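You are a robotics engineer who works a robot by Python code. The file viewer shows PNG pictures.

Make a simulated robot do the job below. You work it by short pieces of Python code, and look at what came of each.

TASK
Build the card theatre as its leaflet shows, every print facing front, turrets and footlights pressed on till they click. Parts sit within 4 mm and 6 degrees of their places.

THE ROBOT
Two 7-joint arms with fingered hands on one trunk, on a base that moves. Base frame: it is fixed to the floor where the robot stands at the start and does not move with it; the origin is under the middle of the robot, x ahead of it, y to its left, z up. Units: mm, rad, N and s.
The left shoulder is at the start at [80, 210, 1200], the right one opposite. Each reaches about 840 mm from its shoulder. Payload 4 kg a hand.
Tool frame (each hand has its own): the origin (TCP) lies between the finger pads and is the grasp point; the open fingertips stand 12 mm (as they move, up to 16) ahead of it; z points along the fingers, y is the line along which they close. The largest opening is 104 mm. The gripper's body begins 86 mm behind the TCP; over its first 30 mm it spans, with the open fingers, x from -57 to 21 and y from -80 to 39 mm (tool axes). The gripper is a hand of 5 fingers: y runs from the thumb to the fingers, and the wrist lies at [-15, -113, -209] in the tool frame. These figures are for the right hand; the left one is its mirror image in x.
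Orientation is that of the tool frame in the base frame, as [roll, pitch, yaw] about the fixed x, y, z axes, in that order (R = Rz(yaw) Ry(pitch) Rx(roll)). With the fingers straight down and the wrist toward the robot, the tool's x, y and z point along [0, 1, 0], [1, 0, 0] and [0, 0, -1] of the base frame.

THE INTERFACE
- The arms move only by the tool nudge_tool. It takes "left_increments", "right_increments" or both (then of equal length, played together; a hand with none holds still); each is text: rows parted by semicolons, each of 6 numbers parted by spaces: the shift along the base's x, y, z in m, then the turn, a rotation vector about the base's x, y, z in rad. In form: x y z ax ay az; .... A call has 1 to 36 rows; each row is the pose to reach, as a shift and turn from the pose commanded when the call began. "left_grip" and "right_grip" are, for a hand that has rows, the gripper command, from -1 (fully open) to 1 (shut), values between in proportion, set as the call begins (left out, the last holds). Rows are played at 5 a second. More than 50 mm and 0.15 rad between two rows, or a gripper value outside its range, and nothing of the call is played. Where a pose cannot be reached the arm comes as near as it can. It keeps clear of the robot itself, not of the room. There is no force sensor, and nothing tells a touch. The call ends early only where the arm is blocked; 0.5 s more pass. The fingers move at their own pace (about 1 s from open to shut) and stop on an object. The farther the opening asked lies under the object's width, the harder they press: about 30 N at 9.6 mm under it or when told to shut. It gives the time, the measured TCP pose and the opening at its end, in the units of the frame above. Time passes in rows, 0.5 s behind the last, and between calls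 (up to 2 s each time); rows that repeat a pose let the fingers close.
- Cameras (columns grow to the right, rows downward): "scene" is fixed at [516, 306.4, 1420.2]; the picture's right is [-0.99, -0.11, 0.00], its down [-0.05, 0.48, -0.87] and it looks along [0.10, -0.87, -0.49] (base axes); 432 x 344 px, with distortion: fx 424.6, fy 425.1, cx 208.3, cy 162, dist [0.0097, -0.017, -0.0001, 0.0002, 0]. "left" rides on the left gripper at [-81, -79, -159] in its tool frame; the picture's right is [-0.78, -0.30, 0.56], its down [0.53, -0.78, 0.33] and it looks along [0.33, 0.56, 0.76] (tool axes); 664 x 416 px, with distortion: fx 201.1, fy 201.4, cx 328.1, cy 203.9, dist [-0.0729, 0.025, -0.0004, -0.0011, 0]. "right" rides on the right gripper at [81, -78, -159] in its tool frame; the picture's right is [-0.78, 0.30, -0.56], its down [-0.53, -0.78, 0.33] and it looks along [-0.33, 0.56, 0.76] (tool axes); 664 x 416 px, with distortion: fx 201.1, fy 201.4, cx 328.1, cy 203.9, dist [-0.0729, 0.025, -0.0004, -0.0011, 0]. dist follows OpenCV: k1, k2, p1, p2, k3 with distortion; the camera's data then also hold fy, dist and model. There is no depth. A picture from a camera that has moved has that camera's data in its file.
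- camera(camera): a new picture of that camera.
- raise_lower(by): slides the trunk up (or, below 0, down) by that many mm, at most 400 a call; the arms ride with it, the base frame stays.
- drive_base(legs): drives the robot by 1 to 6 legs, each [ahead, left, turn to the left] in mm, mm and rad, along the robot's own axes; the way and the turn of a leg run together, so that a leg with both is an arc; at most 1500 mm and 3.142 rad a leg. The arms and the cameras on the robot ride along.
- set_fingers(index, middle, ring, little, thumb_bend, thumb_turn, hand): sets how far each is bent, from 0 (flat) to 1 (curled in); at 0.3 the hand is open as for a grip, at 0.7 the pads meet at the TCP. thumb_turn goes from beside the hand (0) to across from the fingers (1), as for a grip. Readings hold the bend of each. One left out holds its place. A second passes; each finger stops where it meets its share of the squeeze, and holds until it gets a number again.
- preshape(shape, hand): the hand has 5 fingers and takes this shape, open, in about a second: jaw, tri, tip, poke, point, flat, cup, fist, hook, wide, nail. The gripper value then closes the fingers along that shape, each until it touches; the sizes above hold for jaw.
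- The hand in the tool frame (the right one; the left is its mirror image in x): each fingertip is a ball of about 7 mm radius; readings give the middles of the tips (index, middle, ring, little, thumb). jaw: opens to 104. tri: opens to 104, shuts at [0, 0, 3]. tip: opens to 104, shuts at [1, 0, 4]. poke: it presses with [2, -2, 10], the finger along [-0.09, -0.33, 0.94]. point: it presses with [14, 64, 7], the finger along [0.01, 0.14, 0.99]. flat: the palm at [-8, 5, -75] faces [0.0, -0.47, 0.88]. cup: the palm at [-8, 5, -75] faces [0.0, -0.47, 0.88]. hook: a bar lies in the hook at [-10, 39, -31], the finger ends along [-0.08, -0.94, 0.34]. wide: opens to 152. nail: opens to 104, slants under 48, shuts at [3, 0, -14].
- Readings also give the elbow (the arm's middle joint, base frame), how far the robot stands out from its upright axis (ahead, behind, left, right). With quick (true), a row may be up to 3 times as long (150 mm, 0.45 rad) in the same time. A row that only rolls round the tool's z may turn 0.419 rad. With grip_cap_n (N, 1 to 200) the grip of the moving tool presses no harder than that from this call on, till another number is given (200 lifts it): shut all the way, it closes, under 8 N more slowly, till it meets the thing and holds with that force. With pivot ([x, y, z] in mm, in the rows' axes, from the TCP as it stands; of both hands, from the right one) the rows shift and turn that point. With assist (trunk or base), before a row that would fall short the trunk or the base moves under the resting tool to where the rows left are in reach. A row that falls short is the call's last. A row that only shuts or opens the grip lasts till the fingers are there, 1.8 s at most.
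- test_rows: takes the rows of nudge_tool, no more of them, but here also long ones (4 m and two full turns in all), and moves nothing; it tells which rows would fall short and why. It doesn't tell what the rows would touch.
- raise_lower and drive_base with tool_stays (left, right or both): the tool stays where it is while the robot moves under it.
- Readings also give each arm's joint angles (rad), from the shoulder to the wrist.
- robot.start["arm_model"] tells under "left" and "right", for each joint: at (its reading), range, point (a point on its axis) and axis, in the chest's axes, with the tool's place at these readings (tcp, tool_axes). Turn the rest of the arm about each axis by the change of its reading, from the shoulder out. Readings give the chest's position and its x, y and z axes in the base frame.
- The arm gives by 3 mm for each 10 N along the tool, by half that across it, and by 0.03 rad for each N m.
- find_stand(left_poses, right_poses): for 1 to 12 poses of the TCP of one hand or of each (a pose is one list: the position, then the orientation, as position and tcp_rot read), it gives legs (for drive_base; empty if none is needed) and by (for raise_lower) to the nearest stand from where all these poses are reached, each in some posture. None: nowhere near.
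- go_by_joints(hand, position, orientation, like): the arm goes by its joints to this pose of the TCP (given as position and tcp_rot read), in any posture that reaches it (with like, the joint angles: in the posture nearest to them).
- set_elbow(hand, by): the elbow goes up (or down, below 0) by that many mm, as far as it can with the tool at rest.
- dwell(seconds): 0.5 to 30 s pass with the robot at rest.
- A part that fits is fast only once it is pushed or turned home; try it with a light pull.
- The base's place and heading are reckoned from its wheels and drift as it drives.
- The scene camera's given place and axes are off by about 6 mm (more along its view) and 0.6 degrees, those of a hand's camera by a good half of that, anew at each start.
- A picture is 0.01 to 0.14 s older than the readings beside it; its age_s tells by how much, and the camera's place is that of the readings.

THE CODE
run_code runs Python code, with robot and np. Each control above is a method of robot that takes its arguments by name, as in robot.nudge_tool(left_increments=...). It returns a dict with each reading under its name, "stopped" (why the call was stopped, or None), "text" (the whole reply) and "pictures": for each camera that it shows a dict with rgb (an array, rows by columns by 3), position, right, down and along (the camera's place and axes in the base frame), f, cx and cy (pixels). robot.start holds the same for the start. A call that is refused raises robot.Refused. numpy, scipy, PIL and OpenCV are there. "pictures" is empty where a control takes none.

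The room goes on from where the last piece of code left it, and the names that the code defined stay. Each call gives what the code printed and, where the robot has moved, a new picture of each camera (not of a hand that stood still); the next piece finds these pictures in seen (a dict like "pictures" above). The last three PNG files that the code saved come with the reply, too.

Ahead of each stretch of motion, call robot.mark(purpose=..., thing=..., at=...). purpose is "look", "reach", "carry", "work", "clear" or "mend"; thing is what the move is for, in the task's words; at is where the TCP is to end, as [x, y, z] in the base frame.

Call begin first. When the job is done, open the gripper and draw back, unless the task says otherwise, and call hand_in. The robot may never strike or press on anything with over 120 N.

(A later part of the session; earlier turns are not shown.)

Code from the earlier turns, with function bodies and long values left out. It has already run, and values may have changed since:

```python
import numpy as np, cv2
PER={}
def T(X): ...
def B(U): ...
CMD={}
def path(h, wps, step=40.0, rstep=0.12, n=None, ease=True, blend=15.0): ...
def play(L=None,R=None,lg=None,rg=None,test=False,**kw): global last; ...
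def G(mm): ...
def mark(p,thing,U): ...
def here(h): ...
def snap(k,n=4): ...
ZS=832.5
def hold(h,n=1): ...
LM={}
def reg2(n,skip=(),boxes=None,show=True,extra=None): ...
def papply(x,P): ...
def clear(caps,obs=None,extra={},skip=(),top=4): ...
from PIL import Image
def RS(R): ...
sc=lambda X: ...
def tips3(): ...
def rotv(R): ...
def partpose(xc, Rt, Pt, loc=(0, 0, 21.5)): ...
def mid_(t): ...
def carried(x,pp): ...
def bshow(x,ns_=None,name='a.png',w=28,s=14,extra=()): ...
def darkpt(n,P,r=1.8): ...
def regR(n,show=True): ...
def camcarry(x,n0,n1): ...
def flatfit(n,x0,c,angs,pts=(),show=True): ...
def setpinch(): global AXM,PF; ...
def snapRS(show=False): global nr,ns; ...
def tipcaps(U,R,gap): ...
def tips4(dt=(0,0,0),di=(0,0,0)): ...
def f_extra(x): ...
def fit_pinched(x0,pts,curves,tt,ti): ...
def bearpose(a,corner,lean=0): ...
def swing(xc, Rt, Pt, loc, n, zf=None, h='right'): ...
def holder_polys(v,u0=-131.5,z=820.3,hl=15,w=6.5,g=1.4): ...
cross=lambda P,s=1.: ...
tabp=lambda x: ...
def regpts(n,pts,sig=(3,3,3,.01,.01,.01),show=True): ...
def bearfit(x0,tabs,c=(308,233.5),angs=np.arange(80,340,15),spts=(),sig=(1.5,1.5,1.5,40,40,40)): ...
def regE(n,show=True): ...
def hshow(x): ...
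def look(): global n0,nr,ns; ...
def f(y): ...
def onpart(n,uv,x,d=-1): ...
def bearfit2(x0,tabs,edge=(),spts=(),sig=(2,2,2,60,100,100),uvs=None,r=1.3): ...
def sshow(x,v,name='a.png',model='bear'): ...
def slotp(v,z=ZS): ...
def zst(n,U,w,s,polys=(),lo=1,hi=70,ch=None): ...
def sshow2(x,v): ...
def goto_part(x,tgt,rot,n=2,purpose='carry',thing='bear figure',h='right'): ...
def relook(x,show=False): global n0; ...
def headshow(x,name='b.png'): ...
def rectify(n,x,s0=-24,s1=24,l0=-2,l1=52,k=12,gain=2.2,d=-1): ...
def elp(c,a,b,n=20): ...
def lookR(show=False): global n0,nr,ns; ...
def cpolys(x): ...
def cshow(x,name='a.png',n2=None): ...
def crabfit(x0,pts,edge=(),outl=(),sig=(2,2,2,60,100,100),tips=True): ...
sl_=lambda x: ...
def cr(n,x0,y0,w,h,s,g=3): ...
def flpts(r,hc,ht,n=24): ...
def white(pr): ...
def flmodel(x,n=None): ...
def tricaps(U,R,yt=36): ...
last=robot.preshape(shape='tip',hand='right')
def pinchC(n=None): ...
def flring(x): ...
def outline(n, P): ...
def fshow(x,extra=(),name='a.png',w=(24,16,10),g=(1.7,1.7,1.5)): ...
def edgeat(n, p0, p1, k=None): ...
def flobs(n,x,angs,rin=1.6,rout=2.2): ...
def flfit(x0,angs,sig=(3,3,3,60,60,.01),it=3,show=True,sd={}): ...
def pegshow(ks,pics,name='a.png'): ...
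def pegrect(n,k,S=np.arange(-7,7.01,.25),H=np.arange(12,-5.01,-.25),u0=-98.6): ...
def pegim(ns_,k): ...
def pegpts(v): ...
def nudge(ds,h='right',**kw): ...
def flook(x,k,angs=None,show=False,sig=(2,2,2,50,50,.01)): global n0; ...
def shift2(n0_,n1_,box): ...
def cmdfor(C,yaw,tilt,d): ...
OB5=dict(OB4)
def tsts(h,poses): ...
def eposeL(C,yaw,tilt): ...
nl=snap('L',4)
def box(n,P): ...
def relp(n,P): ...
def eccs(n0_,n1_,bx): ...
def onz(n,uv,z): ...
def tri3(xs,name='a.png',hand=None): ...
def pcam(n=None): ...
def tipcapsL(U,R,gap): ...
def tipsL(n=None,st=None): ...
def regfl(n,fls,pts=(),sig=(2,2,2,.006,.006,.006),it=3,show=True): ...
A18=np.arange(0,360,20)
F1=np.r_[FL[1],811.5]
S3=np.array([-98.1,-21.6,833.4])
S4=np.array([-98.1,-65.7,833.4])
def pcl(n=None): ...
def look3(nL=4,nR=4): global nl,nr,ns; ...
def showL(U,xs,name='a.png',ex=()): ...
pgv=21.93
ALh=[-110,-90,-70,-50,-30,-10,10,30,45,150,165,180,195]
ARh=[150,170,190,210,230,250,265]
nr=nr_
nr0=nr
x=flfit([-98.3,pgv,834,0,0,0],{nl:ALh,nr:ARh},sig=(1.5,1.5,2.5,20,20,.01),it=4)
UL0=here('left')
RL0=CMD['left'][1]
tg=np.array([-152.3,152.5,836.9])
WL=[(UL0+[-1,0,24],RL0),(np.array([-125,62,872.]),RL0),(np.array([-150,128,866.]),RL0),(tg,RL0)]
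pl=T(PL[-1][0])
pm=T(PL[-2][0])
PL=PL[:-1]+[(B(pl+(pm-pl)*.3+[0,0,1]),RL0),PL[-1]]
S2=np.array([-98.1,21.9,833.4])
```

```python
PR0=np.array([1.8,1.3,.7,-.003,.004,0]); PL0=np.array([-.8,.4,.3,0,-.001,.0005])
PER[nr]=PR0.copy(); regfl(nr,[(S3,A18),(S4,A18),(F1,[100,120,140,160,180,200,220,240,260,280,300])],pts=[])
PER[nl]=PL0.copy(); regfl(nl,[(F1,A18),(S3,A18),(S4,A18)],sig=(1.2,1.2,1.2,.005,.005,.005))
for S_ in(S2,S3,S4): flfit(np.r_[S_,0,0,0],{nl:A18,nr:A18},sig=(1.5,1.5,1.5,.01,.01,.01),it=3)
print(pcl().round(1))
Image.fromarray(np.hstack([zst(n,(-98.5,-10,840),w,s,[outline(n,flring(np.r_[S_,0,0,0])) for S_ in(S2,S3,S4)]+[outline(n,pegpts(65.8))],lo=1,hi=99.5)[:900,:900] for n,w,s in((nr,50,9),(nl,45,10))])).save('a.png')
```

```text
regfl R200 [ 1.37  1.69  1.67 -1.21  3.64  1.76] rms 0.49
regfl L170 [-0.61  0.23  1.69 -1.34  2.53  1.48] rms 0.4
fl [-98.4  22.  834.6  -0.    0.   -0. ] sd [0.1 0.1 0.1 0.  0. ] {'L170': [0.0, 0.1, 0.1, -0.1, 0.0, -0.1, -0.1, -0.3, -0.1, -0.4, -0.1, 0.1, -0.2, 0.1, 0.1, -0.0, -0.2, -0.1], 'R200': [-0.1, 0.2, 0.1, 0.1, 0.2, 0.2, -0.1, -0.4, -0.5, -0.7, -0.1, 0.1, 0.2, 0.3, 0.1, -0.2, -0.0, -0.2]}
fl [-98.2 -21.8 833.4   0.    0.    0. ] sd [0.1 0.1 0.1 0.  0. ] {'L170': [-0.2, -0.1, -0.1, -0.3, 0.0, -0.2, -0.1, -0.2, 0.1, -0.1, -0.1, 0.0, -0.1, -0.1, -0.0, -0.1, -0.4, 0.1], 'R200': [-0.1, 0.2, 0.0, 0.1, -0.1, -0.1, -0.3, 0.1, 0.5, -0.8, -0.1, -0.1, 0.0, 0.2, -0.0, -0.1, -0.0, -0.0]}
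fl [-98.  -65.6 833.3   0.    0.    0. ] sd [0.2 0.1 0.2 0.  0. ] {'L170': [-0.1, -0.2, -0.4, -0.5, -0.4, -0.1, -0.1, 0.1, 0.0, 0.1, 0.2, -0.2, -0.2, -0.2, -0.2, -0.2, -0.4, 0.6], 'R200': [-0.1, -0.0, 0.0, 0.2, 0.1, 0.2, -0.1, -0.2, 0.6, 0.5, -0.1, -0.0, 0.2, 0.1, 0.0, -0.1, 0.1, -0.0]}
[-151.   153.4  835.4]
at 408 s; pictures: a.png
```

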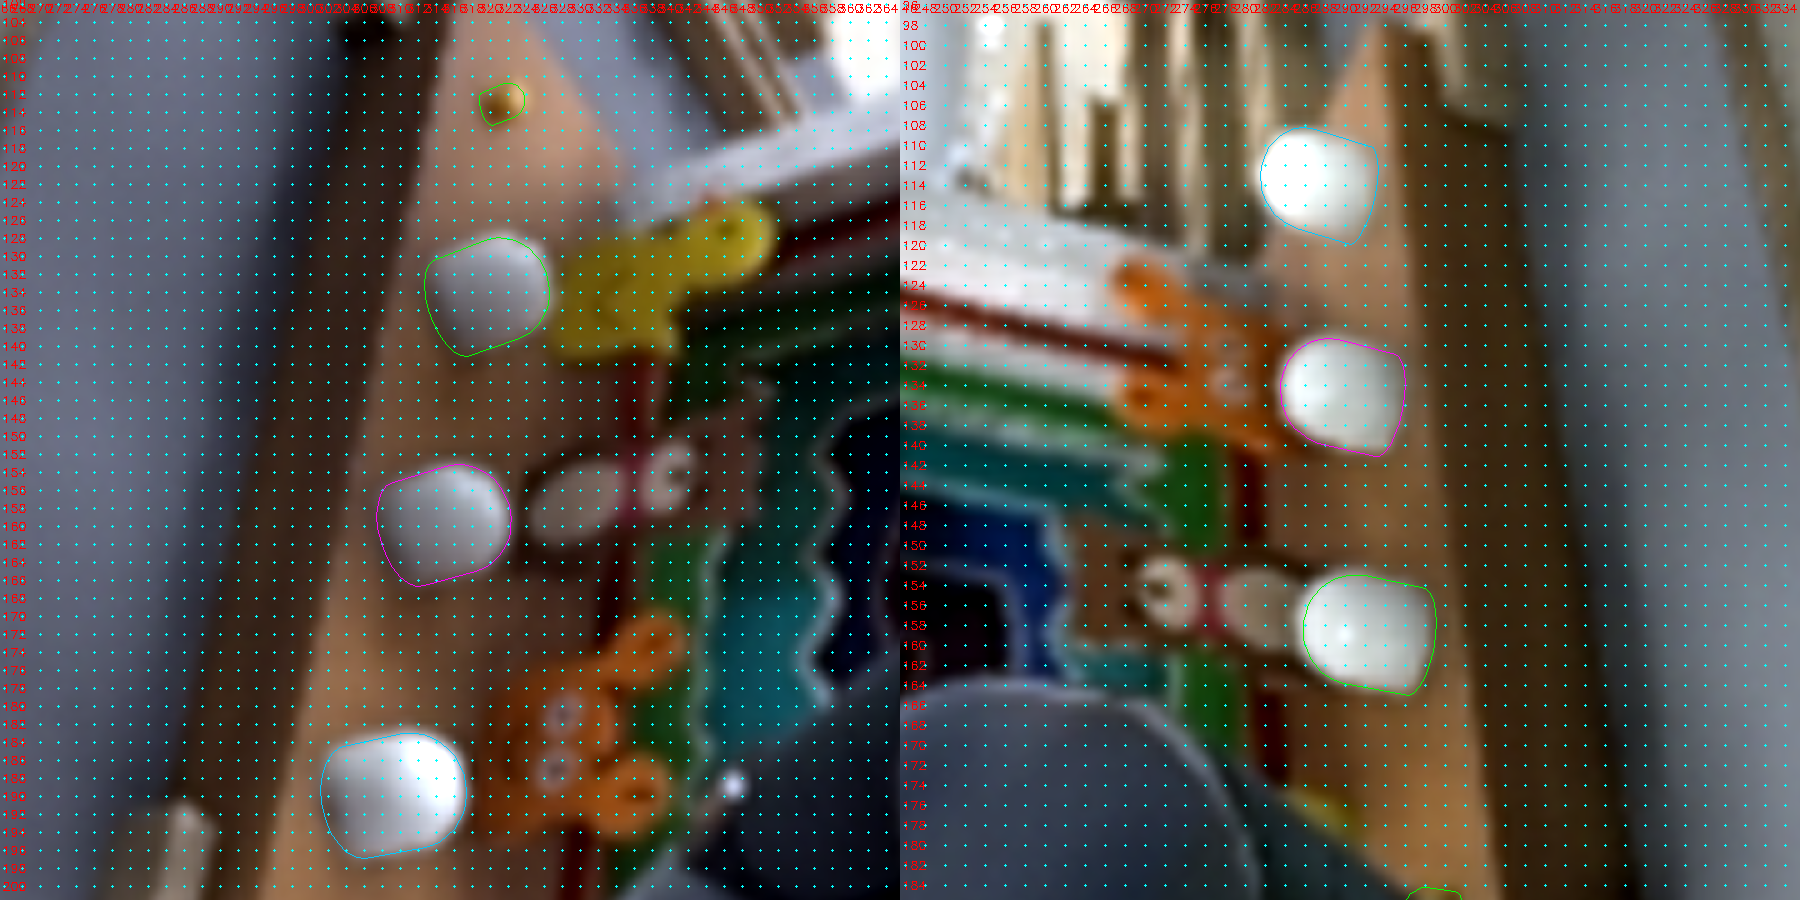

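```python
mark('reach','footlight',here('left')+[0,1,-15])
nudge([(0,1,-7),(0,1,-12.5),(0,1,-15)],'left')
look3()
regfl(nl,[(F1,[60,80,100,120,140,160,180,200,-60,-40,-20,0,20,40]),(S3,A18),(S4,A18)],sig=(.7,.7,.7,.003,.003,.003))
print(pcl().round(1),F1,box(nl,F1).round(1),'fl2 had [323.2 343.1 232.7 248.8]')
showL(F1+[0,0,8],np.r_[F1,0,0,0])
```

```text
t 409.1 chest z 1290.4
left at [-153.15  153.82  822.5 ] off [-0.85  0.32  0.6 ] rot off [ 1.43 -1.91 -1.58] gap 22.4 q [ 0.45 -0.5  -0.1   1.94  0.71 -1.18 -2.03] elb [-541.  143. 1038.]
pic L171
pic R201
pic S155
regfl L171 [-1.09 -0.03  1.75  0.49 -0.36  1.01] rms 0.62
[-149.9  153.3  820.2] [-150.4  154.3  811.5] [323.5 343.4 233.2 249.4] fl2 had [323.2 343.1 232.7 248.8]
at 409 s; pictures: scene, left, a.png
```

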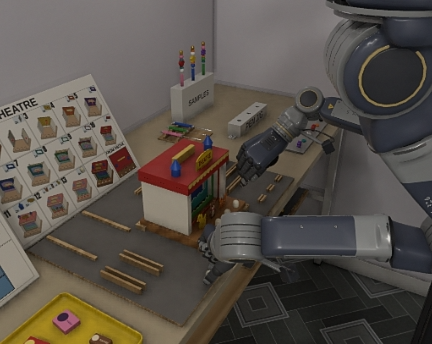

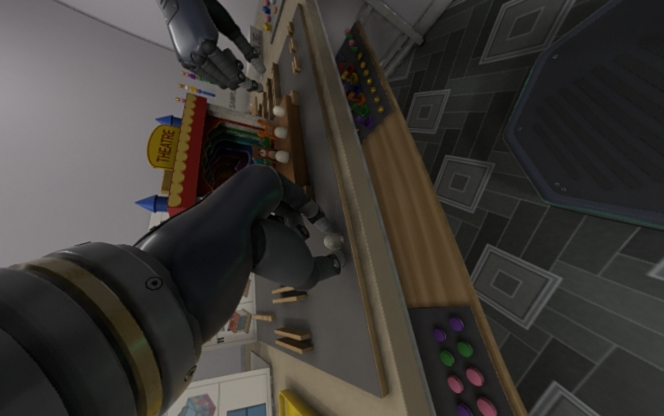

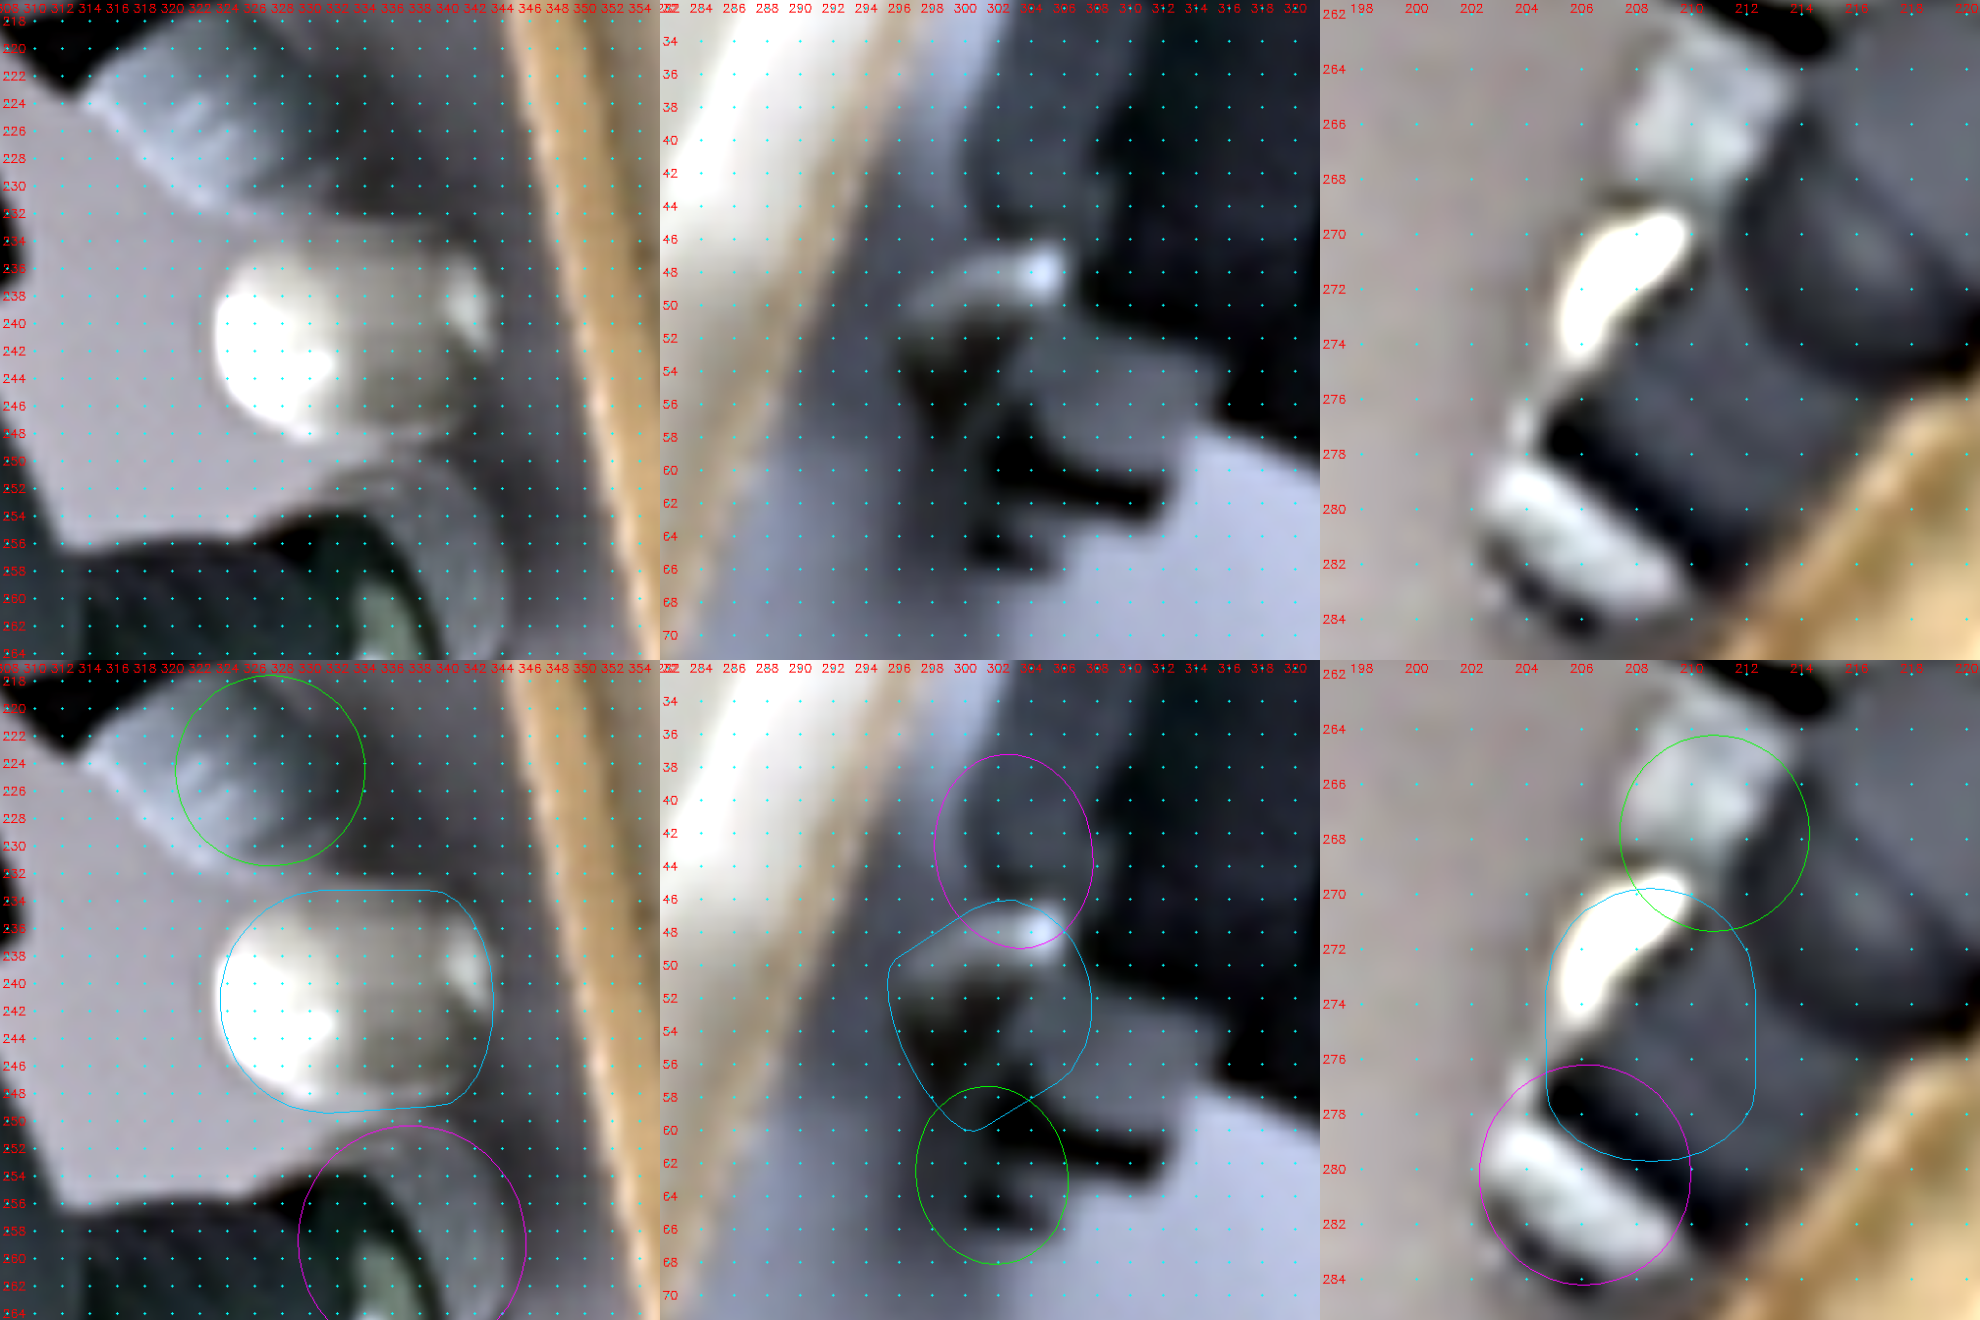

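```python
play(L=hold('left'),lg=1,grip_cap_n=8)
print(last['left_fingertips'][0],last['left_fingertips'][4])
look3()
xg=flfit(np.r_[F1,0,0,0],{nl:[-90,-70,-50,-30,-10,10,30,160,180,200]},sig=(.7,1,.3,20,20,.01),it=3)
print(pcl().round(1),box(nl,xg[:3]).round(1))
Image.fromarray(np.hstack([cr(n_,305,210,55,55,12,2.4) for n_ in(nl,'L163')])).save('a.png')
pgv=65.8; UL0=here('left'); D=np.array([-98.2,pgv+.6,841.8])-xg[:3]; print(D)
WL=[(UL0+[2,-2,30],RL0),(UL0+[26,-55,38],RL0),(UL0+D+[-5,7,4],RL0),(UL0+D,RL0)]
PL=[(B(UL0+[0,0,7]),RL0)]+path('left',WL,step=24,blend=10)
pl=T(PL[-1][0]); pm=T(PL[-2][0]); PL=PL[:-1]+[(B(pl+(pm-pl)*.35+[0,0,.5]),RL0),PL[-1]]
OB5.pop('fl1',None)
for p,R in PL:
    b_=xg[:3]+T(p)-UL0; print(b_.round(0),clear(tipcapsL(T(p)+[0,1.5,2],R,11),OB5,skip=('table','mat'),top=3),clear([(b_+[0,0,7.6],b_+[0,0,9],7.6,7.6)],OB5,skip=('table','mat'),top=1))
print(tsts('left',[(T(p),R) for p,R in PL]))
```

```text
t 410.4 chest z 1290.4
left at [-153.15  155.02  823.3 ] off [-0.85  1.52  1.4 ] rot off [ 1.43 -1.91 -1.58] gap 11.9 q [ 0.45 -0.49 -0.1   1.93  0.72 -1.18 -2.03] elb [-540.  141. 1033.]
[-1.0, 9.4, 3.5] [-0.2, -14.5, 3.3]
pic L172
pic R202
pic S156
fl [-150.9  156.6  811.2   -5.4   -6.    -0. ] sd [ 0.6  0.3  0.4 20.6 20.8] {'L172': [-0.8, 0.3, -0.0, -0.3, 0.1, 0.2, -0.9, -0.2, -0.4, -0.0]}
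[-150.4  154.1  819.7] [323.6 343.5 234.7 251. ]
[ 52.74 -90.22  30.6 ]
[-151.  157.  818.] [(37.5, 'blockL', 'i1'), (46.5, 'stage', 'i1'), (66.4, 'rackL', 'i1')] [(54.4, 'blockL', 'i1')]
[-150.  156.  821.] [(37.9, 'blockL', 'i1'), (46.0, 'stage', 'i1'), (65.8, 'rackL', 'i1')] [(53.8, 'blockL', 'i1')]
[-149.  154.  841.] [(46.4, 'blockL', 'i1'), (50.6, 'stage', 'i1'), (67.7, 'rackL', 'i1')] [(56.9, 'blockL', 'i1')]
[-140.  136.  844.] [(33.6, 'blockL', 'i1'), (35.9, 'stage', 'i1'), (54.5, 'roof', 'l2')] [(41.0, 'blockL', 'i1')]
[-132.  117.  847.] [(23.7, 'stage', 'i1'), (28.5, 'blockL', 'i1'), (40.0, 'peg1', 'i1')] [(29.8, 'blockL', 'i1')]
[-123.   99.  849.] [(20.0, 'stage', 'i1'), (25.0, 'peg1', 'i1'), (29.2, 'blockL', 'i1')] [(19.1, 'stage', 'i1')]
[-110.   83.  847.] [(12.0, 'peg1', 'i1'), (16.1, 'stage', 't1'), (20.7, 'roof', 'l2')] [(14.1, 'stage', 'i1')]
[-102.   72.  845.] [(9.6, 'peg1', 'i1'), (12.8, 'roof', 'l2'), (13.3, 'fs2', 'i1')] [(6.7, 'peg1', 'i1')]
[-100.   68.  843.] [(9.8, 'peg1', 'i1'), (9.9, 'fs2', 'i1'), (10.8, 'roof', 'l2')] [(4.9, 'peg1', 'i1')]
[-98.  66. 842.] [(7.6, 'fs2', 'i1'), (7.9, 'peg1', 't1'), (9.8, 'roof', 'l2')] [(3.3, 'peg1', 'i1')]
every row is in reach
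at 410 s; pictures: scene, left, a.png
```

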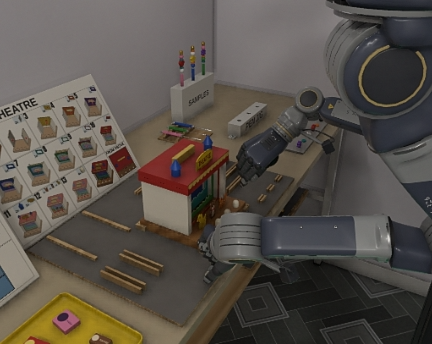

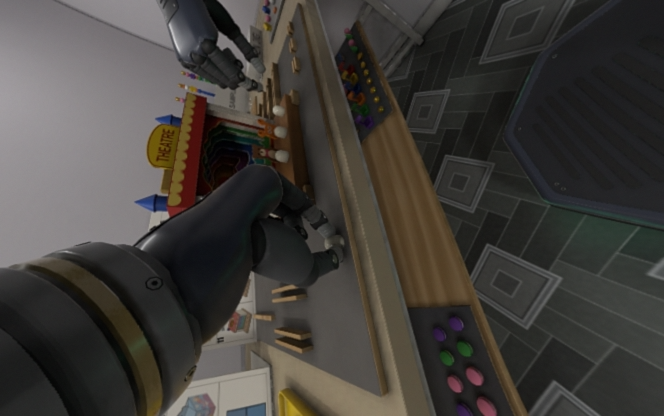

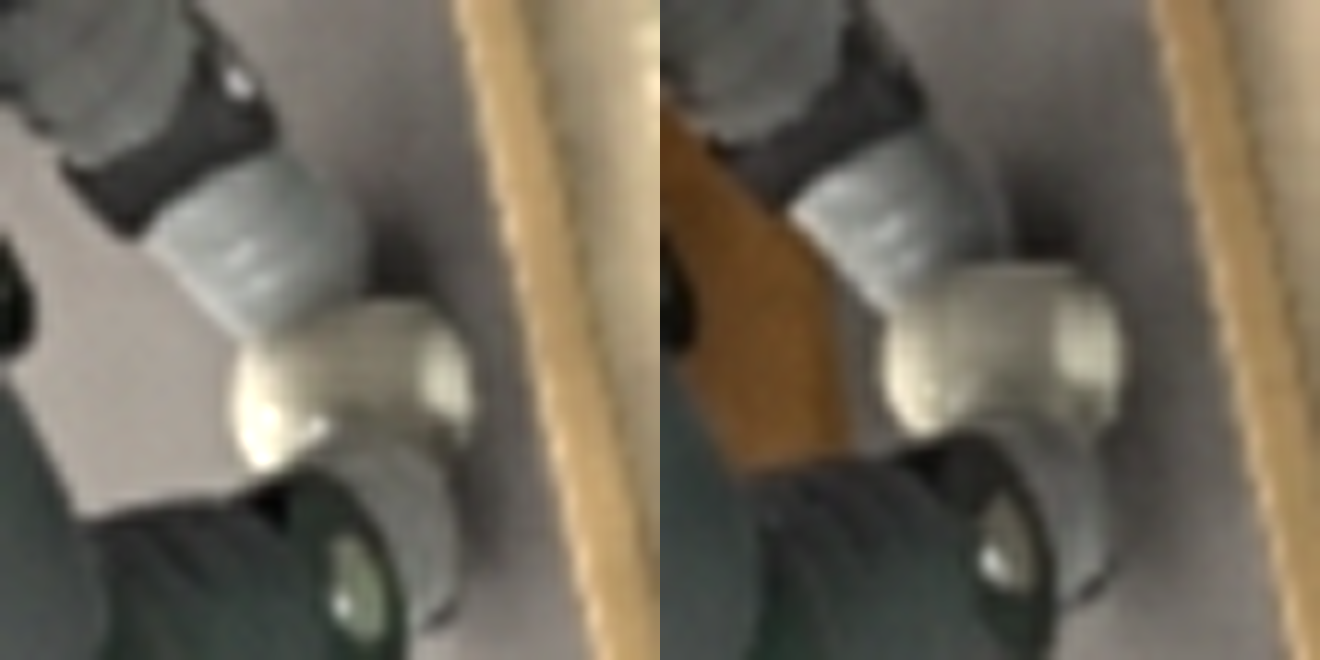

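```python
D=np.array([-98.3,pgv,841.9])-xg[:3]
rel=[(0,0,7),(1,-1,22),(6,-10,33),(15,-29,37),(26,-52,38),(38,-71,36.5),D+[-4.5,6.5,3],D+[-1.2,1.8,.9],D]
mark('carry','footlight',UL0+D)
nudge(rel,'left')
print(last['left_fingertips'][0],last['left_fingertips'][4])
n0=nl; look3()
PER[nl]=PL0.copy(); LM.pop('peg1',None); LM.pop('fl1',None)
reg2(nl,skip=('back','right'),show=True)
regfl(nl,[(S3,A18),(S4,A18)],sig=(.8,.8,.8,.003,.003,.003))
PER[nr]=PER['R200'].copy(); regfl(nr,[(S3,A18),(S4,A18)],sig=(.5,.5,.5,.002,.002,.002))
xc=camcarry(xg,n0,nl); print(xc.round(1),pcl().round(1))
showL(papply(xc,(0,0,4)),xc,ex=[pegpts(pgv)+[.3,0,0]])
```

```text
t 412.6 chest z 1290.1
left at [-99.39  63.09 854.9 ] off [0.27 0.41 2.3 ] rot off [ 1.43 -1.91 -1.58] gap 11.8 q [ 0.4  -0.33 -0.51  1.92  0.4  -1.06 -1.53] elb [-504.  174. 1015.]
[-1.0, 9.4, 3.5] [0.7, -13.0, 3.4]
pic L173
pic R203
pic S157
L173 per [-0.84  0.19  0.08 -0.2  -1.26  0.81] front:8/0.4
regfl L173 [-0.56  0.68  0.4  -2.51  0.47  2.48] rms 0.36
regfl R203 [ 1.29  1.68  1.75 -1.28  3.51  2.02] rms 0.63
[-97.8  66.4 843.5  -2.1  -6.7   0.3] [-97.3  63.9 852. ]
at 413 s; pictures: scene, left, a.png
```

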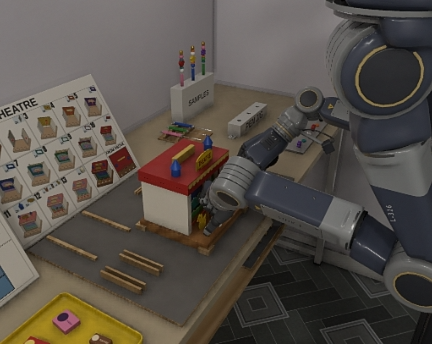

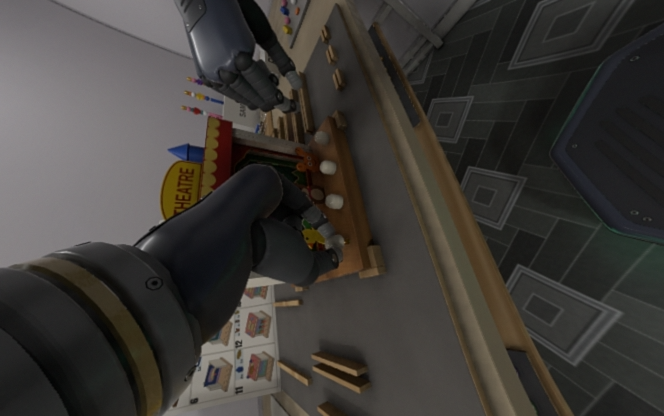

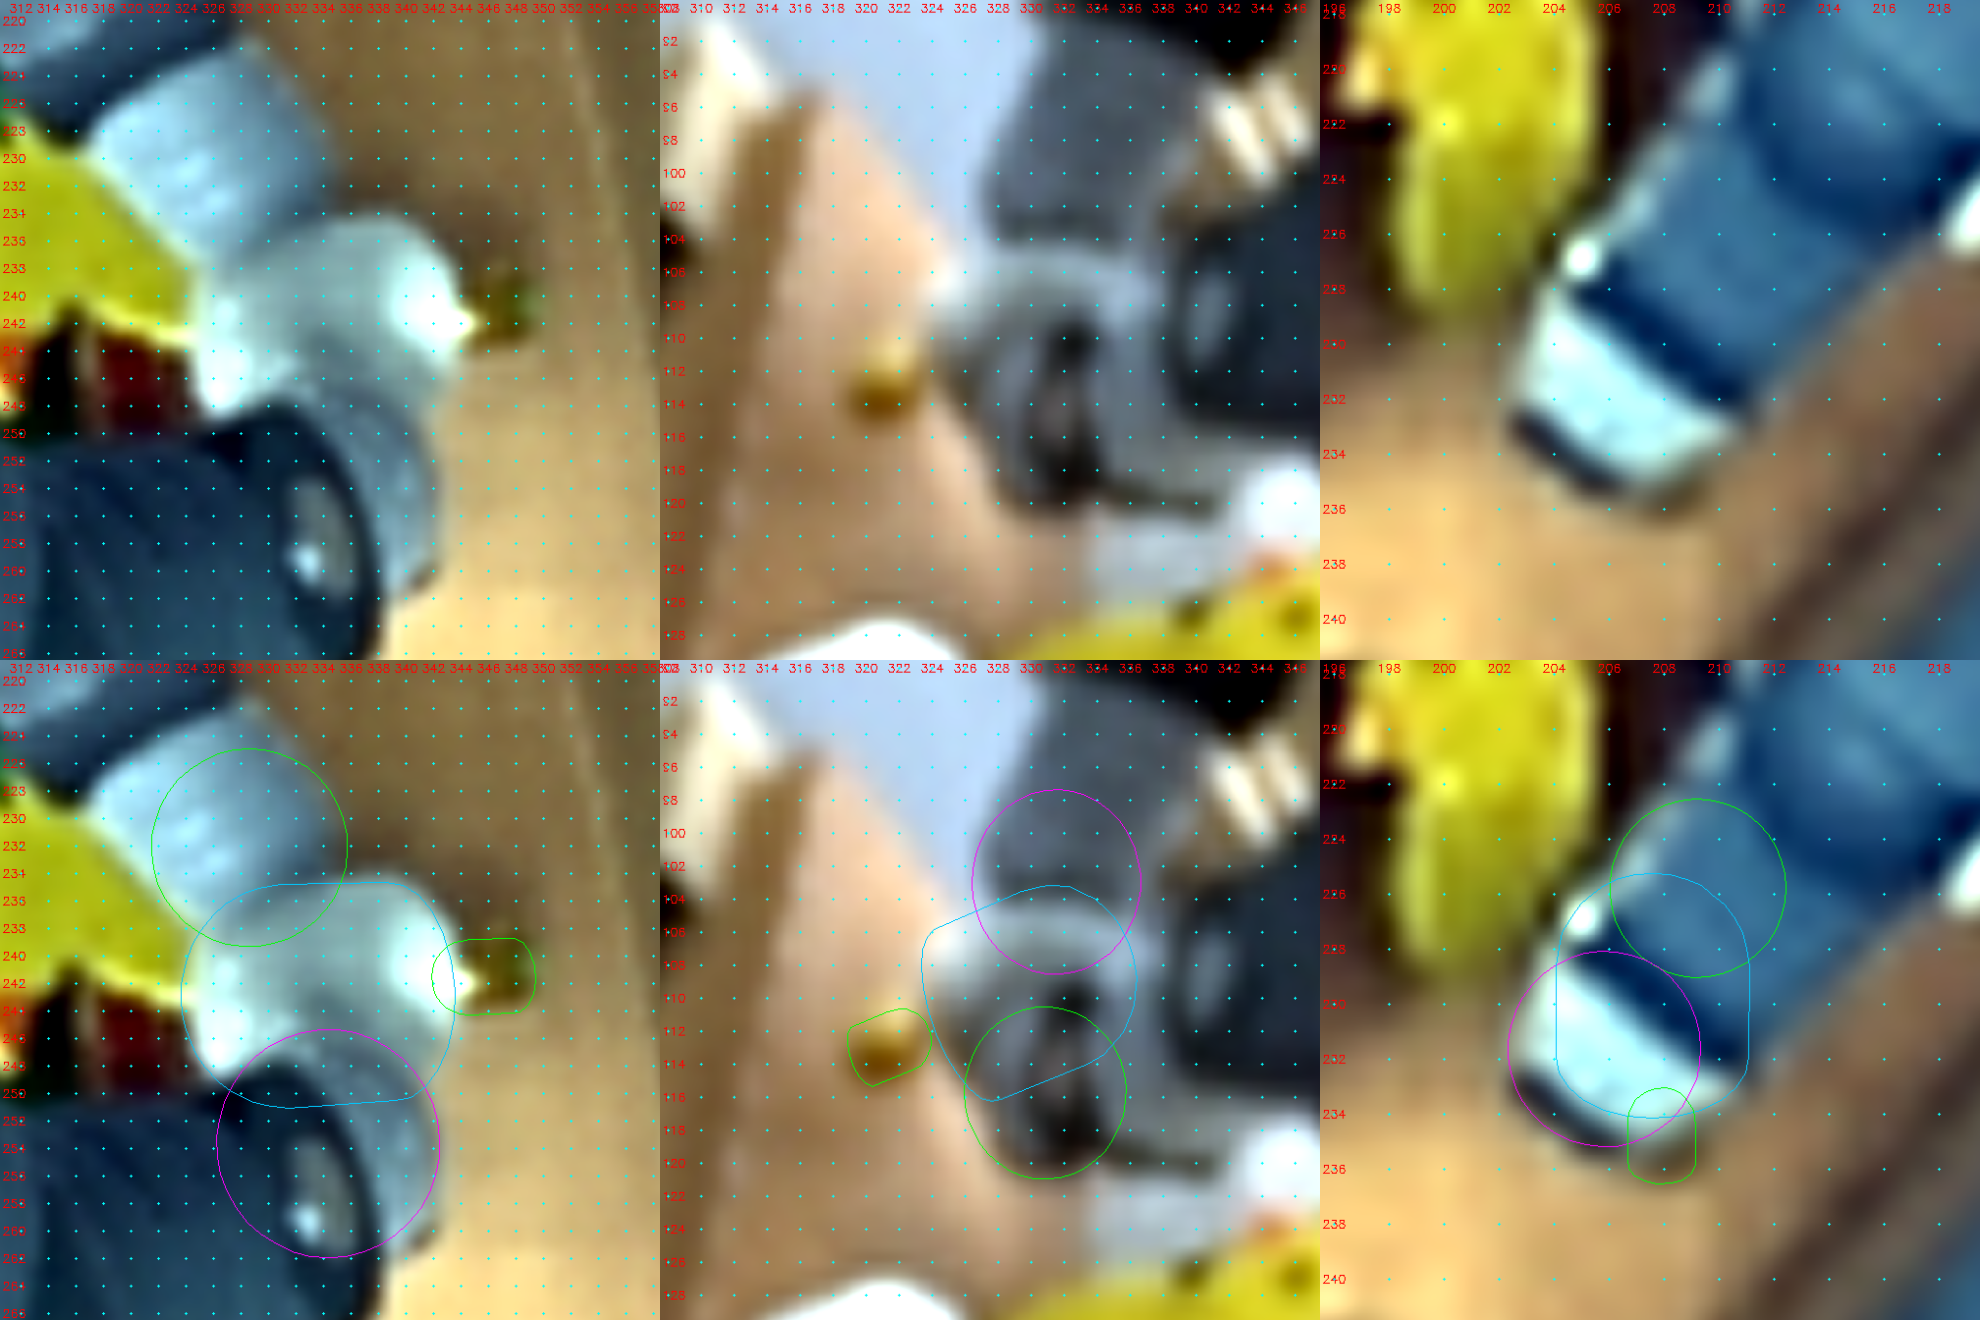

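```python
a_=snap('L',10); PER[a_]=PER[nl].copy(); nl=a_; a_=snap('R',10); PER[a_]=PER[nr].copy(); nr=a_
x=flfit(xc+[0,-.5,0,-60,0,0],{nl:[-120,-105,-90,-75,-60,-45,-30,-15,20,35,140,155,170,185,200,215],nr:[170,190,210,230,250,270,290]},sig=(1.5,1.5,1.5,120,60,.01),it=4)
print('off',(x[:3]-[-98.3,pgv,ZS]).round(1))
Image.fromarray(np.vstack([np.hstack([zst(n,papply(x,(0,0,4)),w,s,[outline(n,flring(x)),outline(n,pegpts(pgv)+[.3,0,0])] if k else [],lo=2,hi=99.5)[:900,:900] for n,w,s in((nl,16,29),(nr,12,38))]) for k in(0,1)])).save('a.png')
```

```text
pic L174
pic R204
fl [-97.1  65.7 842.8  -8.3   2.1   0.3] sd [ 0.4  0.3  0.2 47.8 47.9] {'L174': [0.6, 1.5, -0.8, -0.1, 0.1, -0.1, 0.1, 0.3, 0.4, -0.1, 0.5, 0.1, 0.0, -0.2, 0.1, -0.1], 'R204': [-0.0, -0.6, 0.3, -0.7, 0.4, -0.2, -0.1]}
off [ 1.2 -0.1  9.9]
at 413 s; pictures: a.png
```

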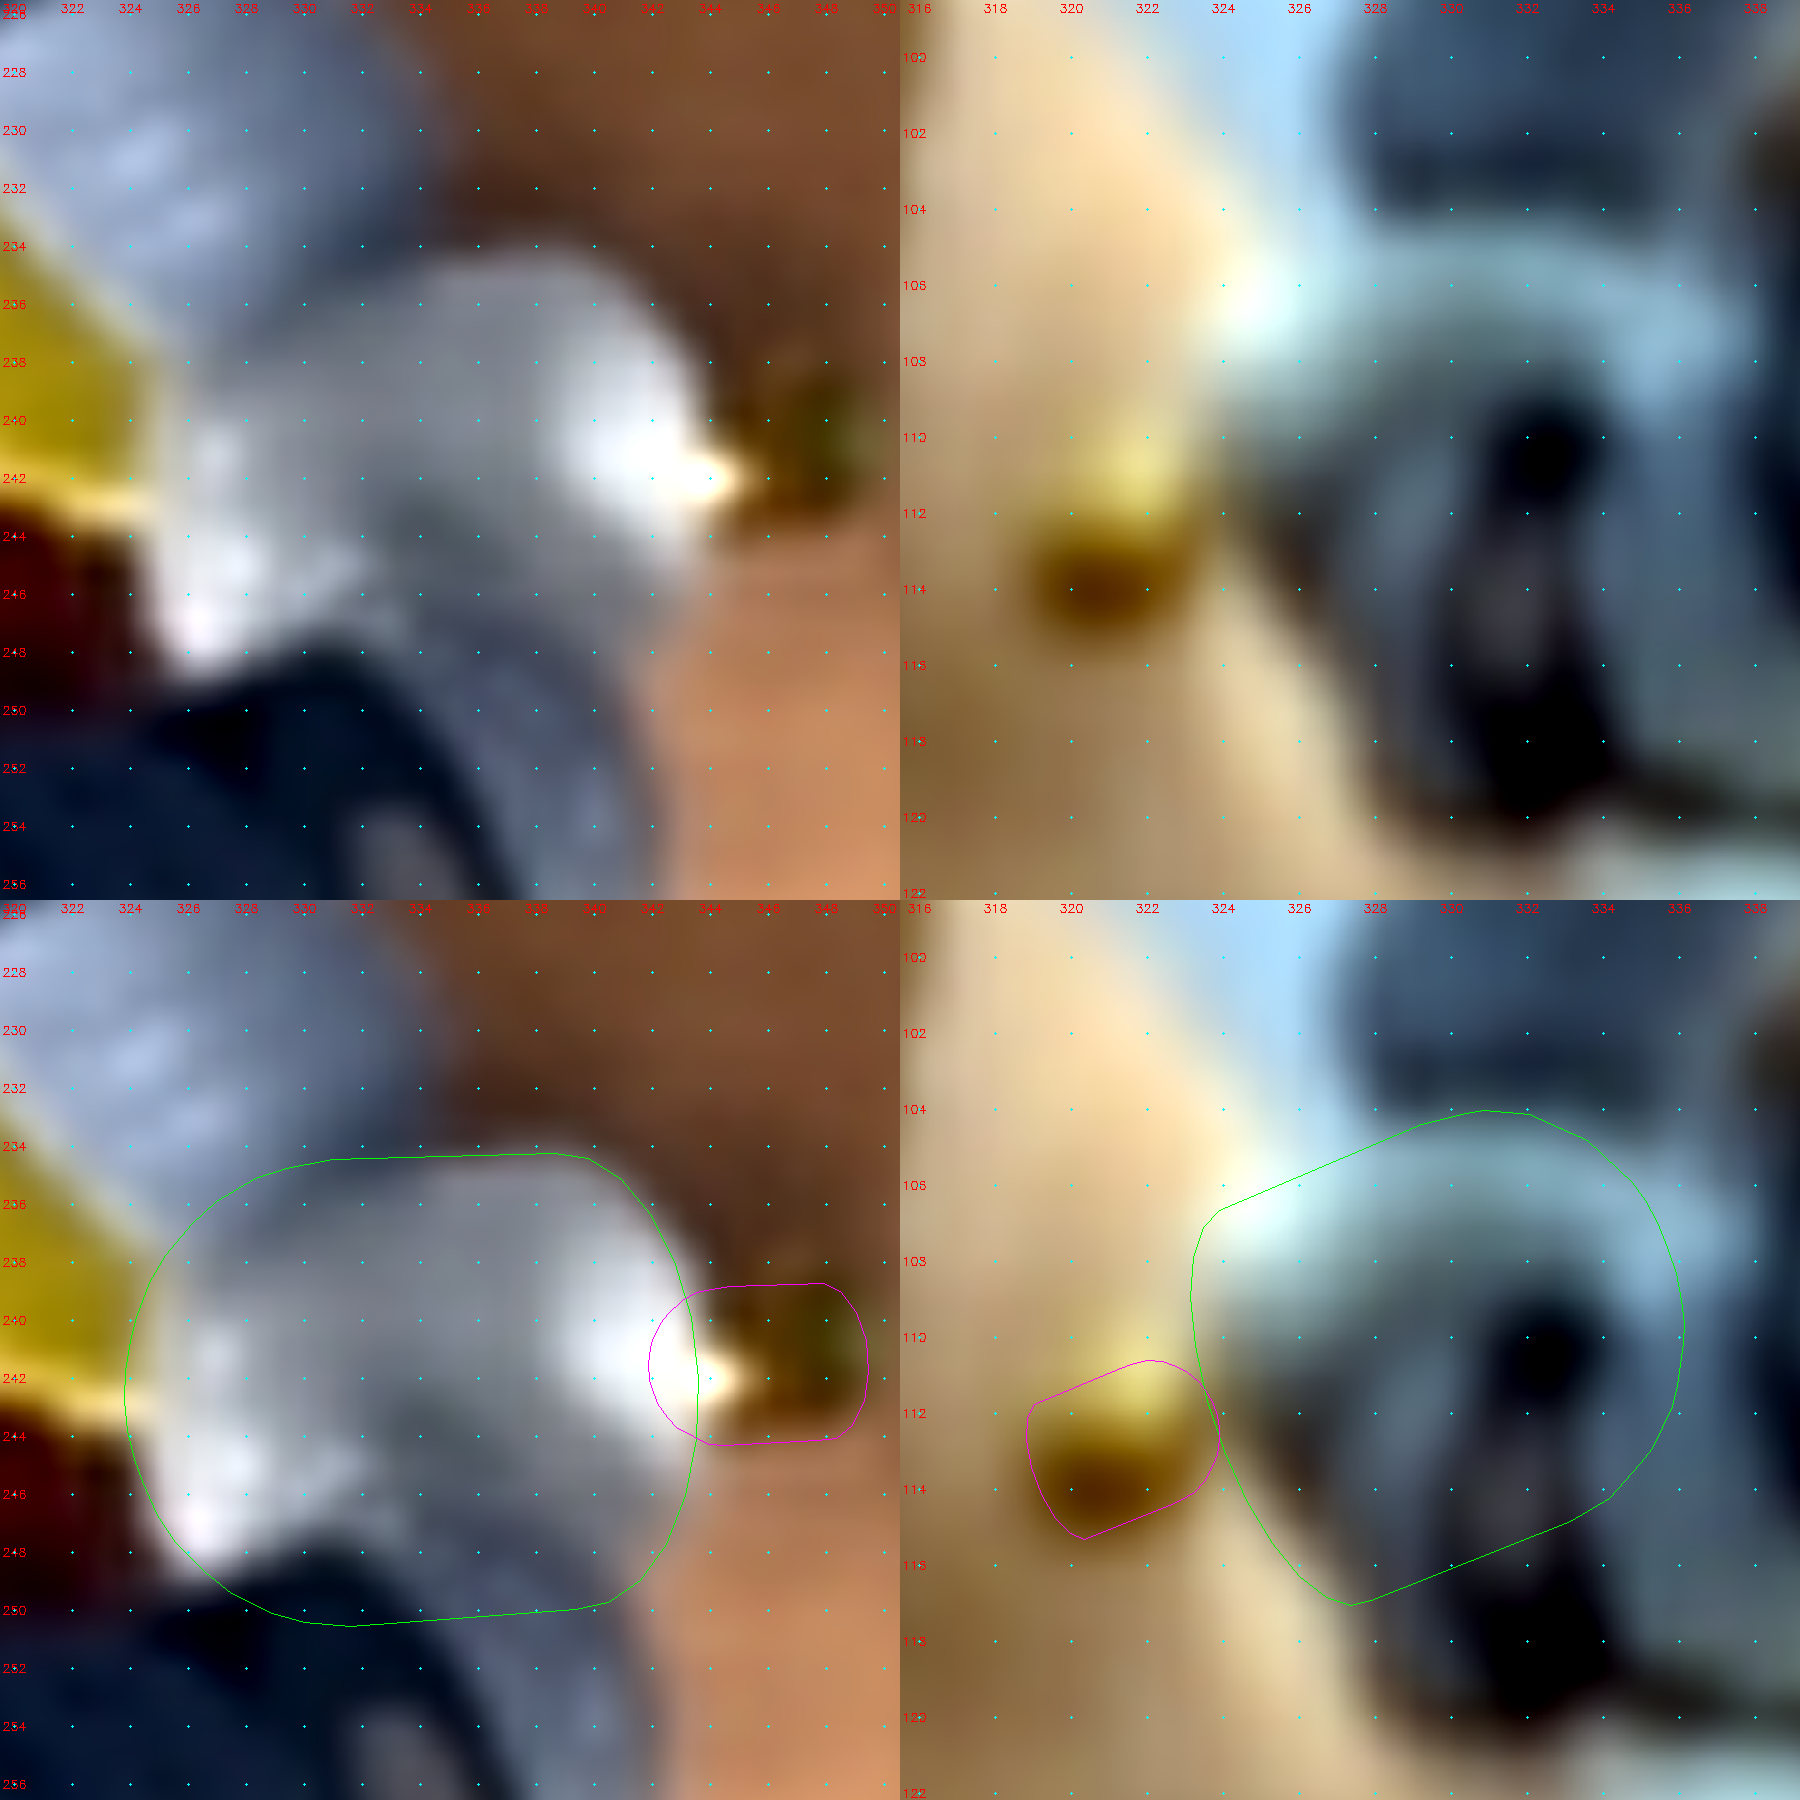

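```python
mark('carry','footlight',here('left')+[-1.1,-.3,-6.8])
nudge([(-1.2,-.3,-1.2),(-1.1,-.3,-4),(-1.1,-.3,-6.8)],'left')
print(last['left_fingertips'][0],last['left_fingertips'][4])
def relook():
    look3(6,6); PER[nl]=PL0.copy(); reg2(nl,skip=('back','right'),show=False); regfl(nl,[(S3,A18),(S4,A18)],sig=(.8,.8,.8,.003,.003,.003))
    PER[nr]=PER['R200'].copy(); regfl(nr,[(S3,A18),(S4,A18)],sig=(.5,.5,.5,.002,.002,.002))
n0=nl; relook()
xc=camcarry(x,n0,nl); print(xc.round(1),pcl().round(1))
AL1=[-75,-60,-45,-30,-15,0,20,35,140,155,170,185,200,215]; AR1=[170,190,210,230,250,270,290]
x=flfit(xc,{nl:AL1,nr:AR1},sig=(1.5,1.5,1.5,30,30,.01),it=4)
print('off',(x[:3]-[-98.3,pgv,ZS]).round(1))
showL(papply(x,(0,0,4)),x,ex=[pegpts(pgv)+[.3,0,0]])
```

```text
t 413.5 chest z 1290.1
left at [-101.18   62.17  848.5 ] off [-0.41 -0.2   2.7 ] rot off [-0.05 -3.34 -3.46] gap 12.8 q [ 0.4  -0.34 -0.5   1.9   0.41 -1.04 -1.55] elb [-504.  175. 1013.]
[-1.0, 9.4, 3.5] [-1.5, -13.9, 1.4]
pic L175
pic R205
pic S158
regfl L175 [-0.69 -0.02  0.24 -0.02 -0.92  0.56] rms 0.39
regfl R205 [ 1.19  1.7   1.74 -1.38  3.17  2.02] rms 0.59
[-98.9  66.1 836.9 -12.8  -1.5  -0.7] [-99.1  64.3 846.1]
fl [-98.6  66.1 837.1 -41.4   7.6  -0.7] sd [ 0.3  0.3  0.2 37.2 29.9] {'L175': [0.2, 0.3, -0.0, -0.1, 0.1, 0.4, -0.2, 0.3, 0.2, 0.2, -0.0, -0.0, 0.3, -0.2], 'R205': [-0.2, 0.3, 0.5, -0.5, 0.1, -0.2, -0.0]}
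off [-0.3  0.3  4.3]
at 414 s; pictures: scene, left, a.png
```

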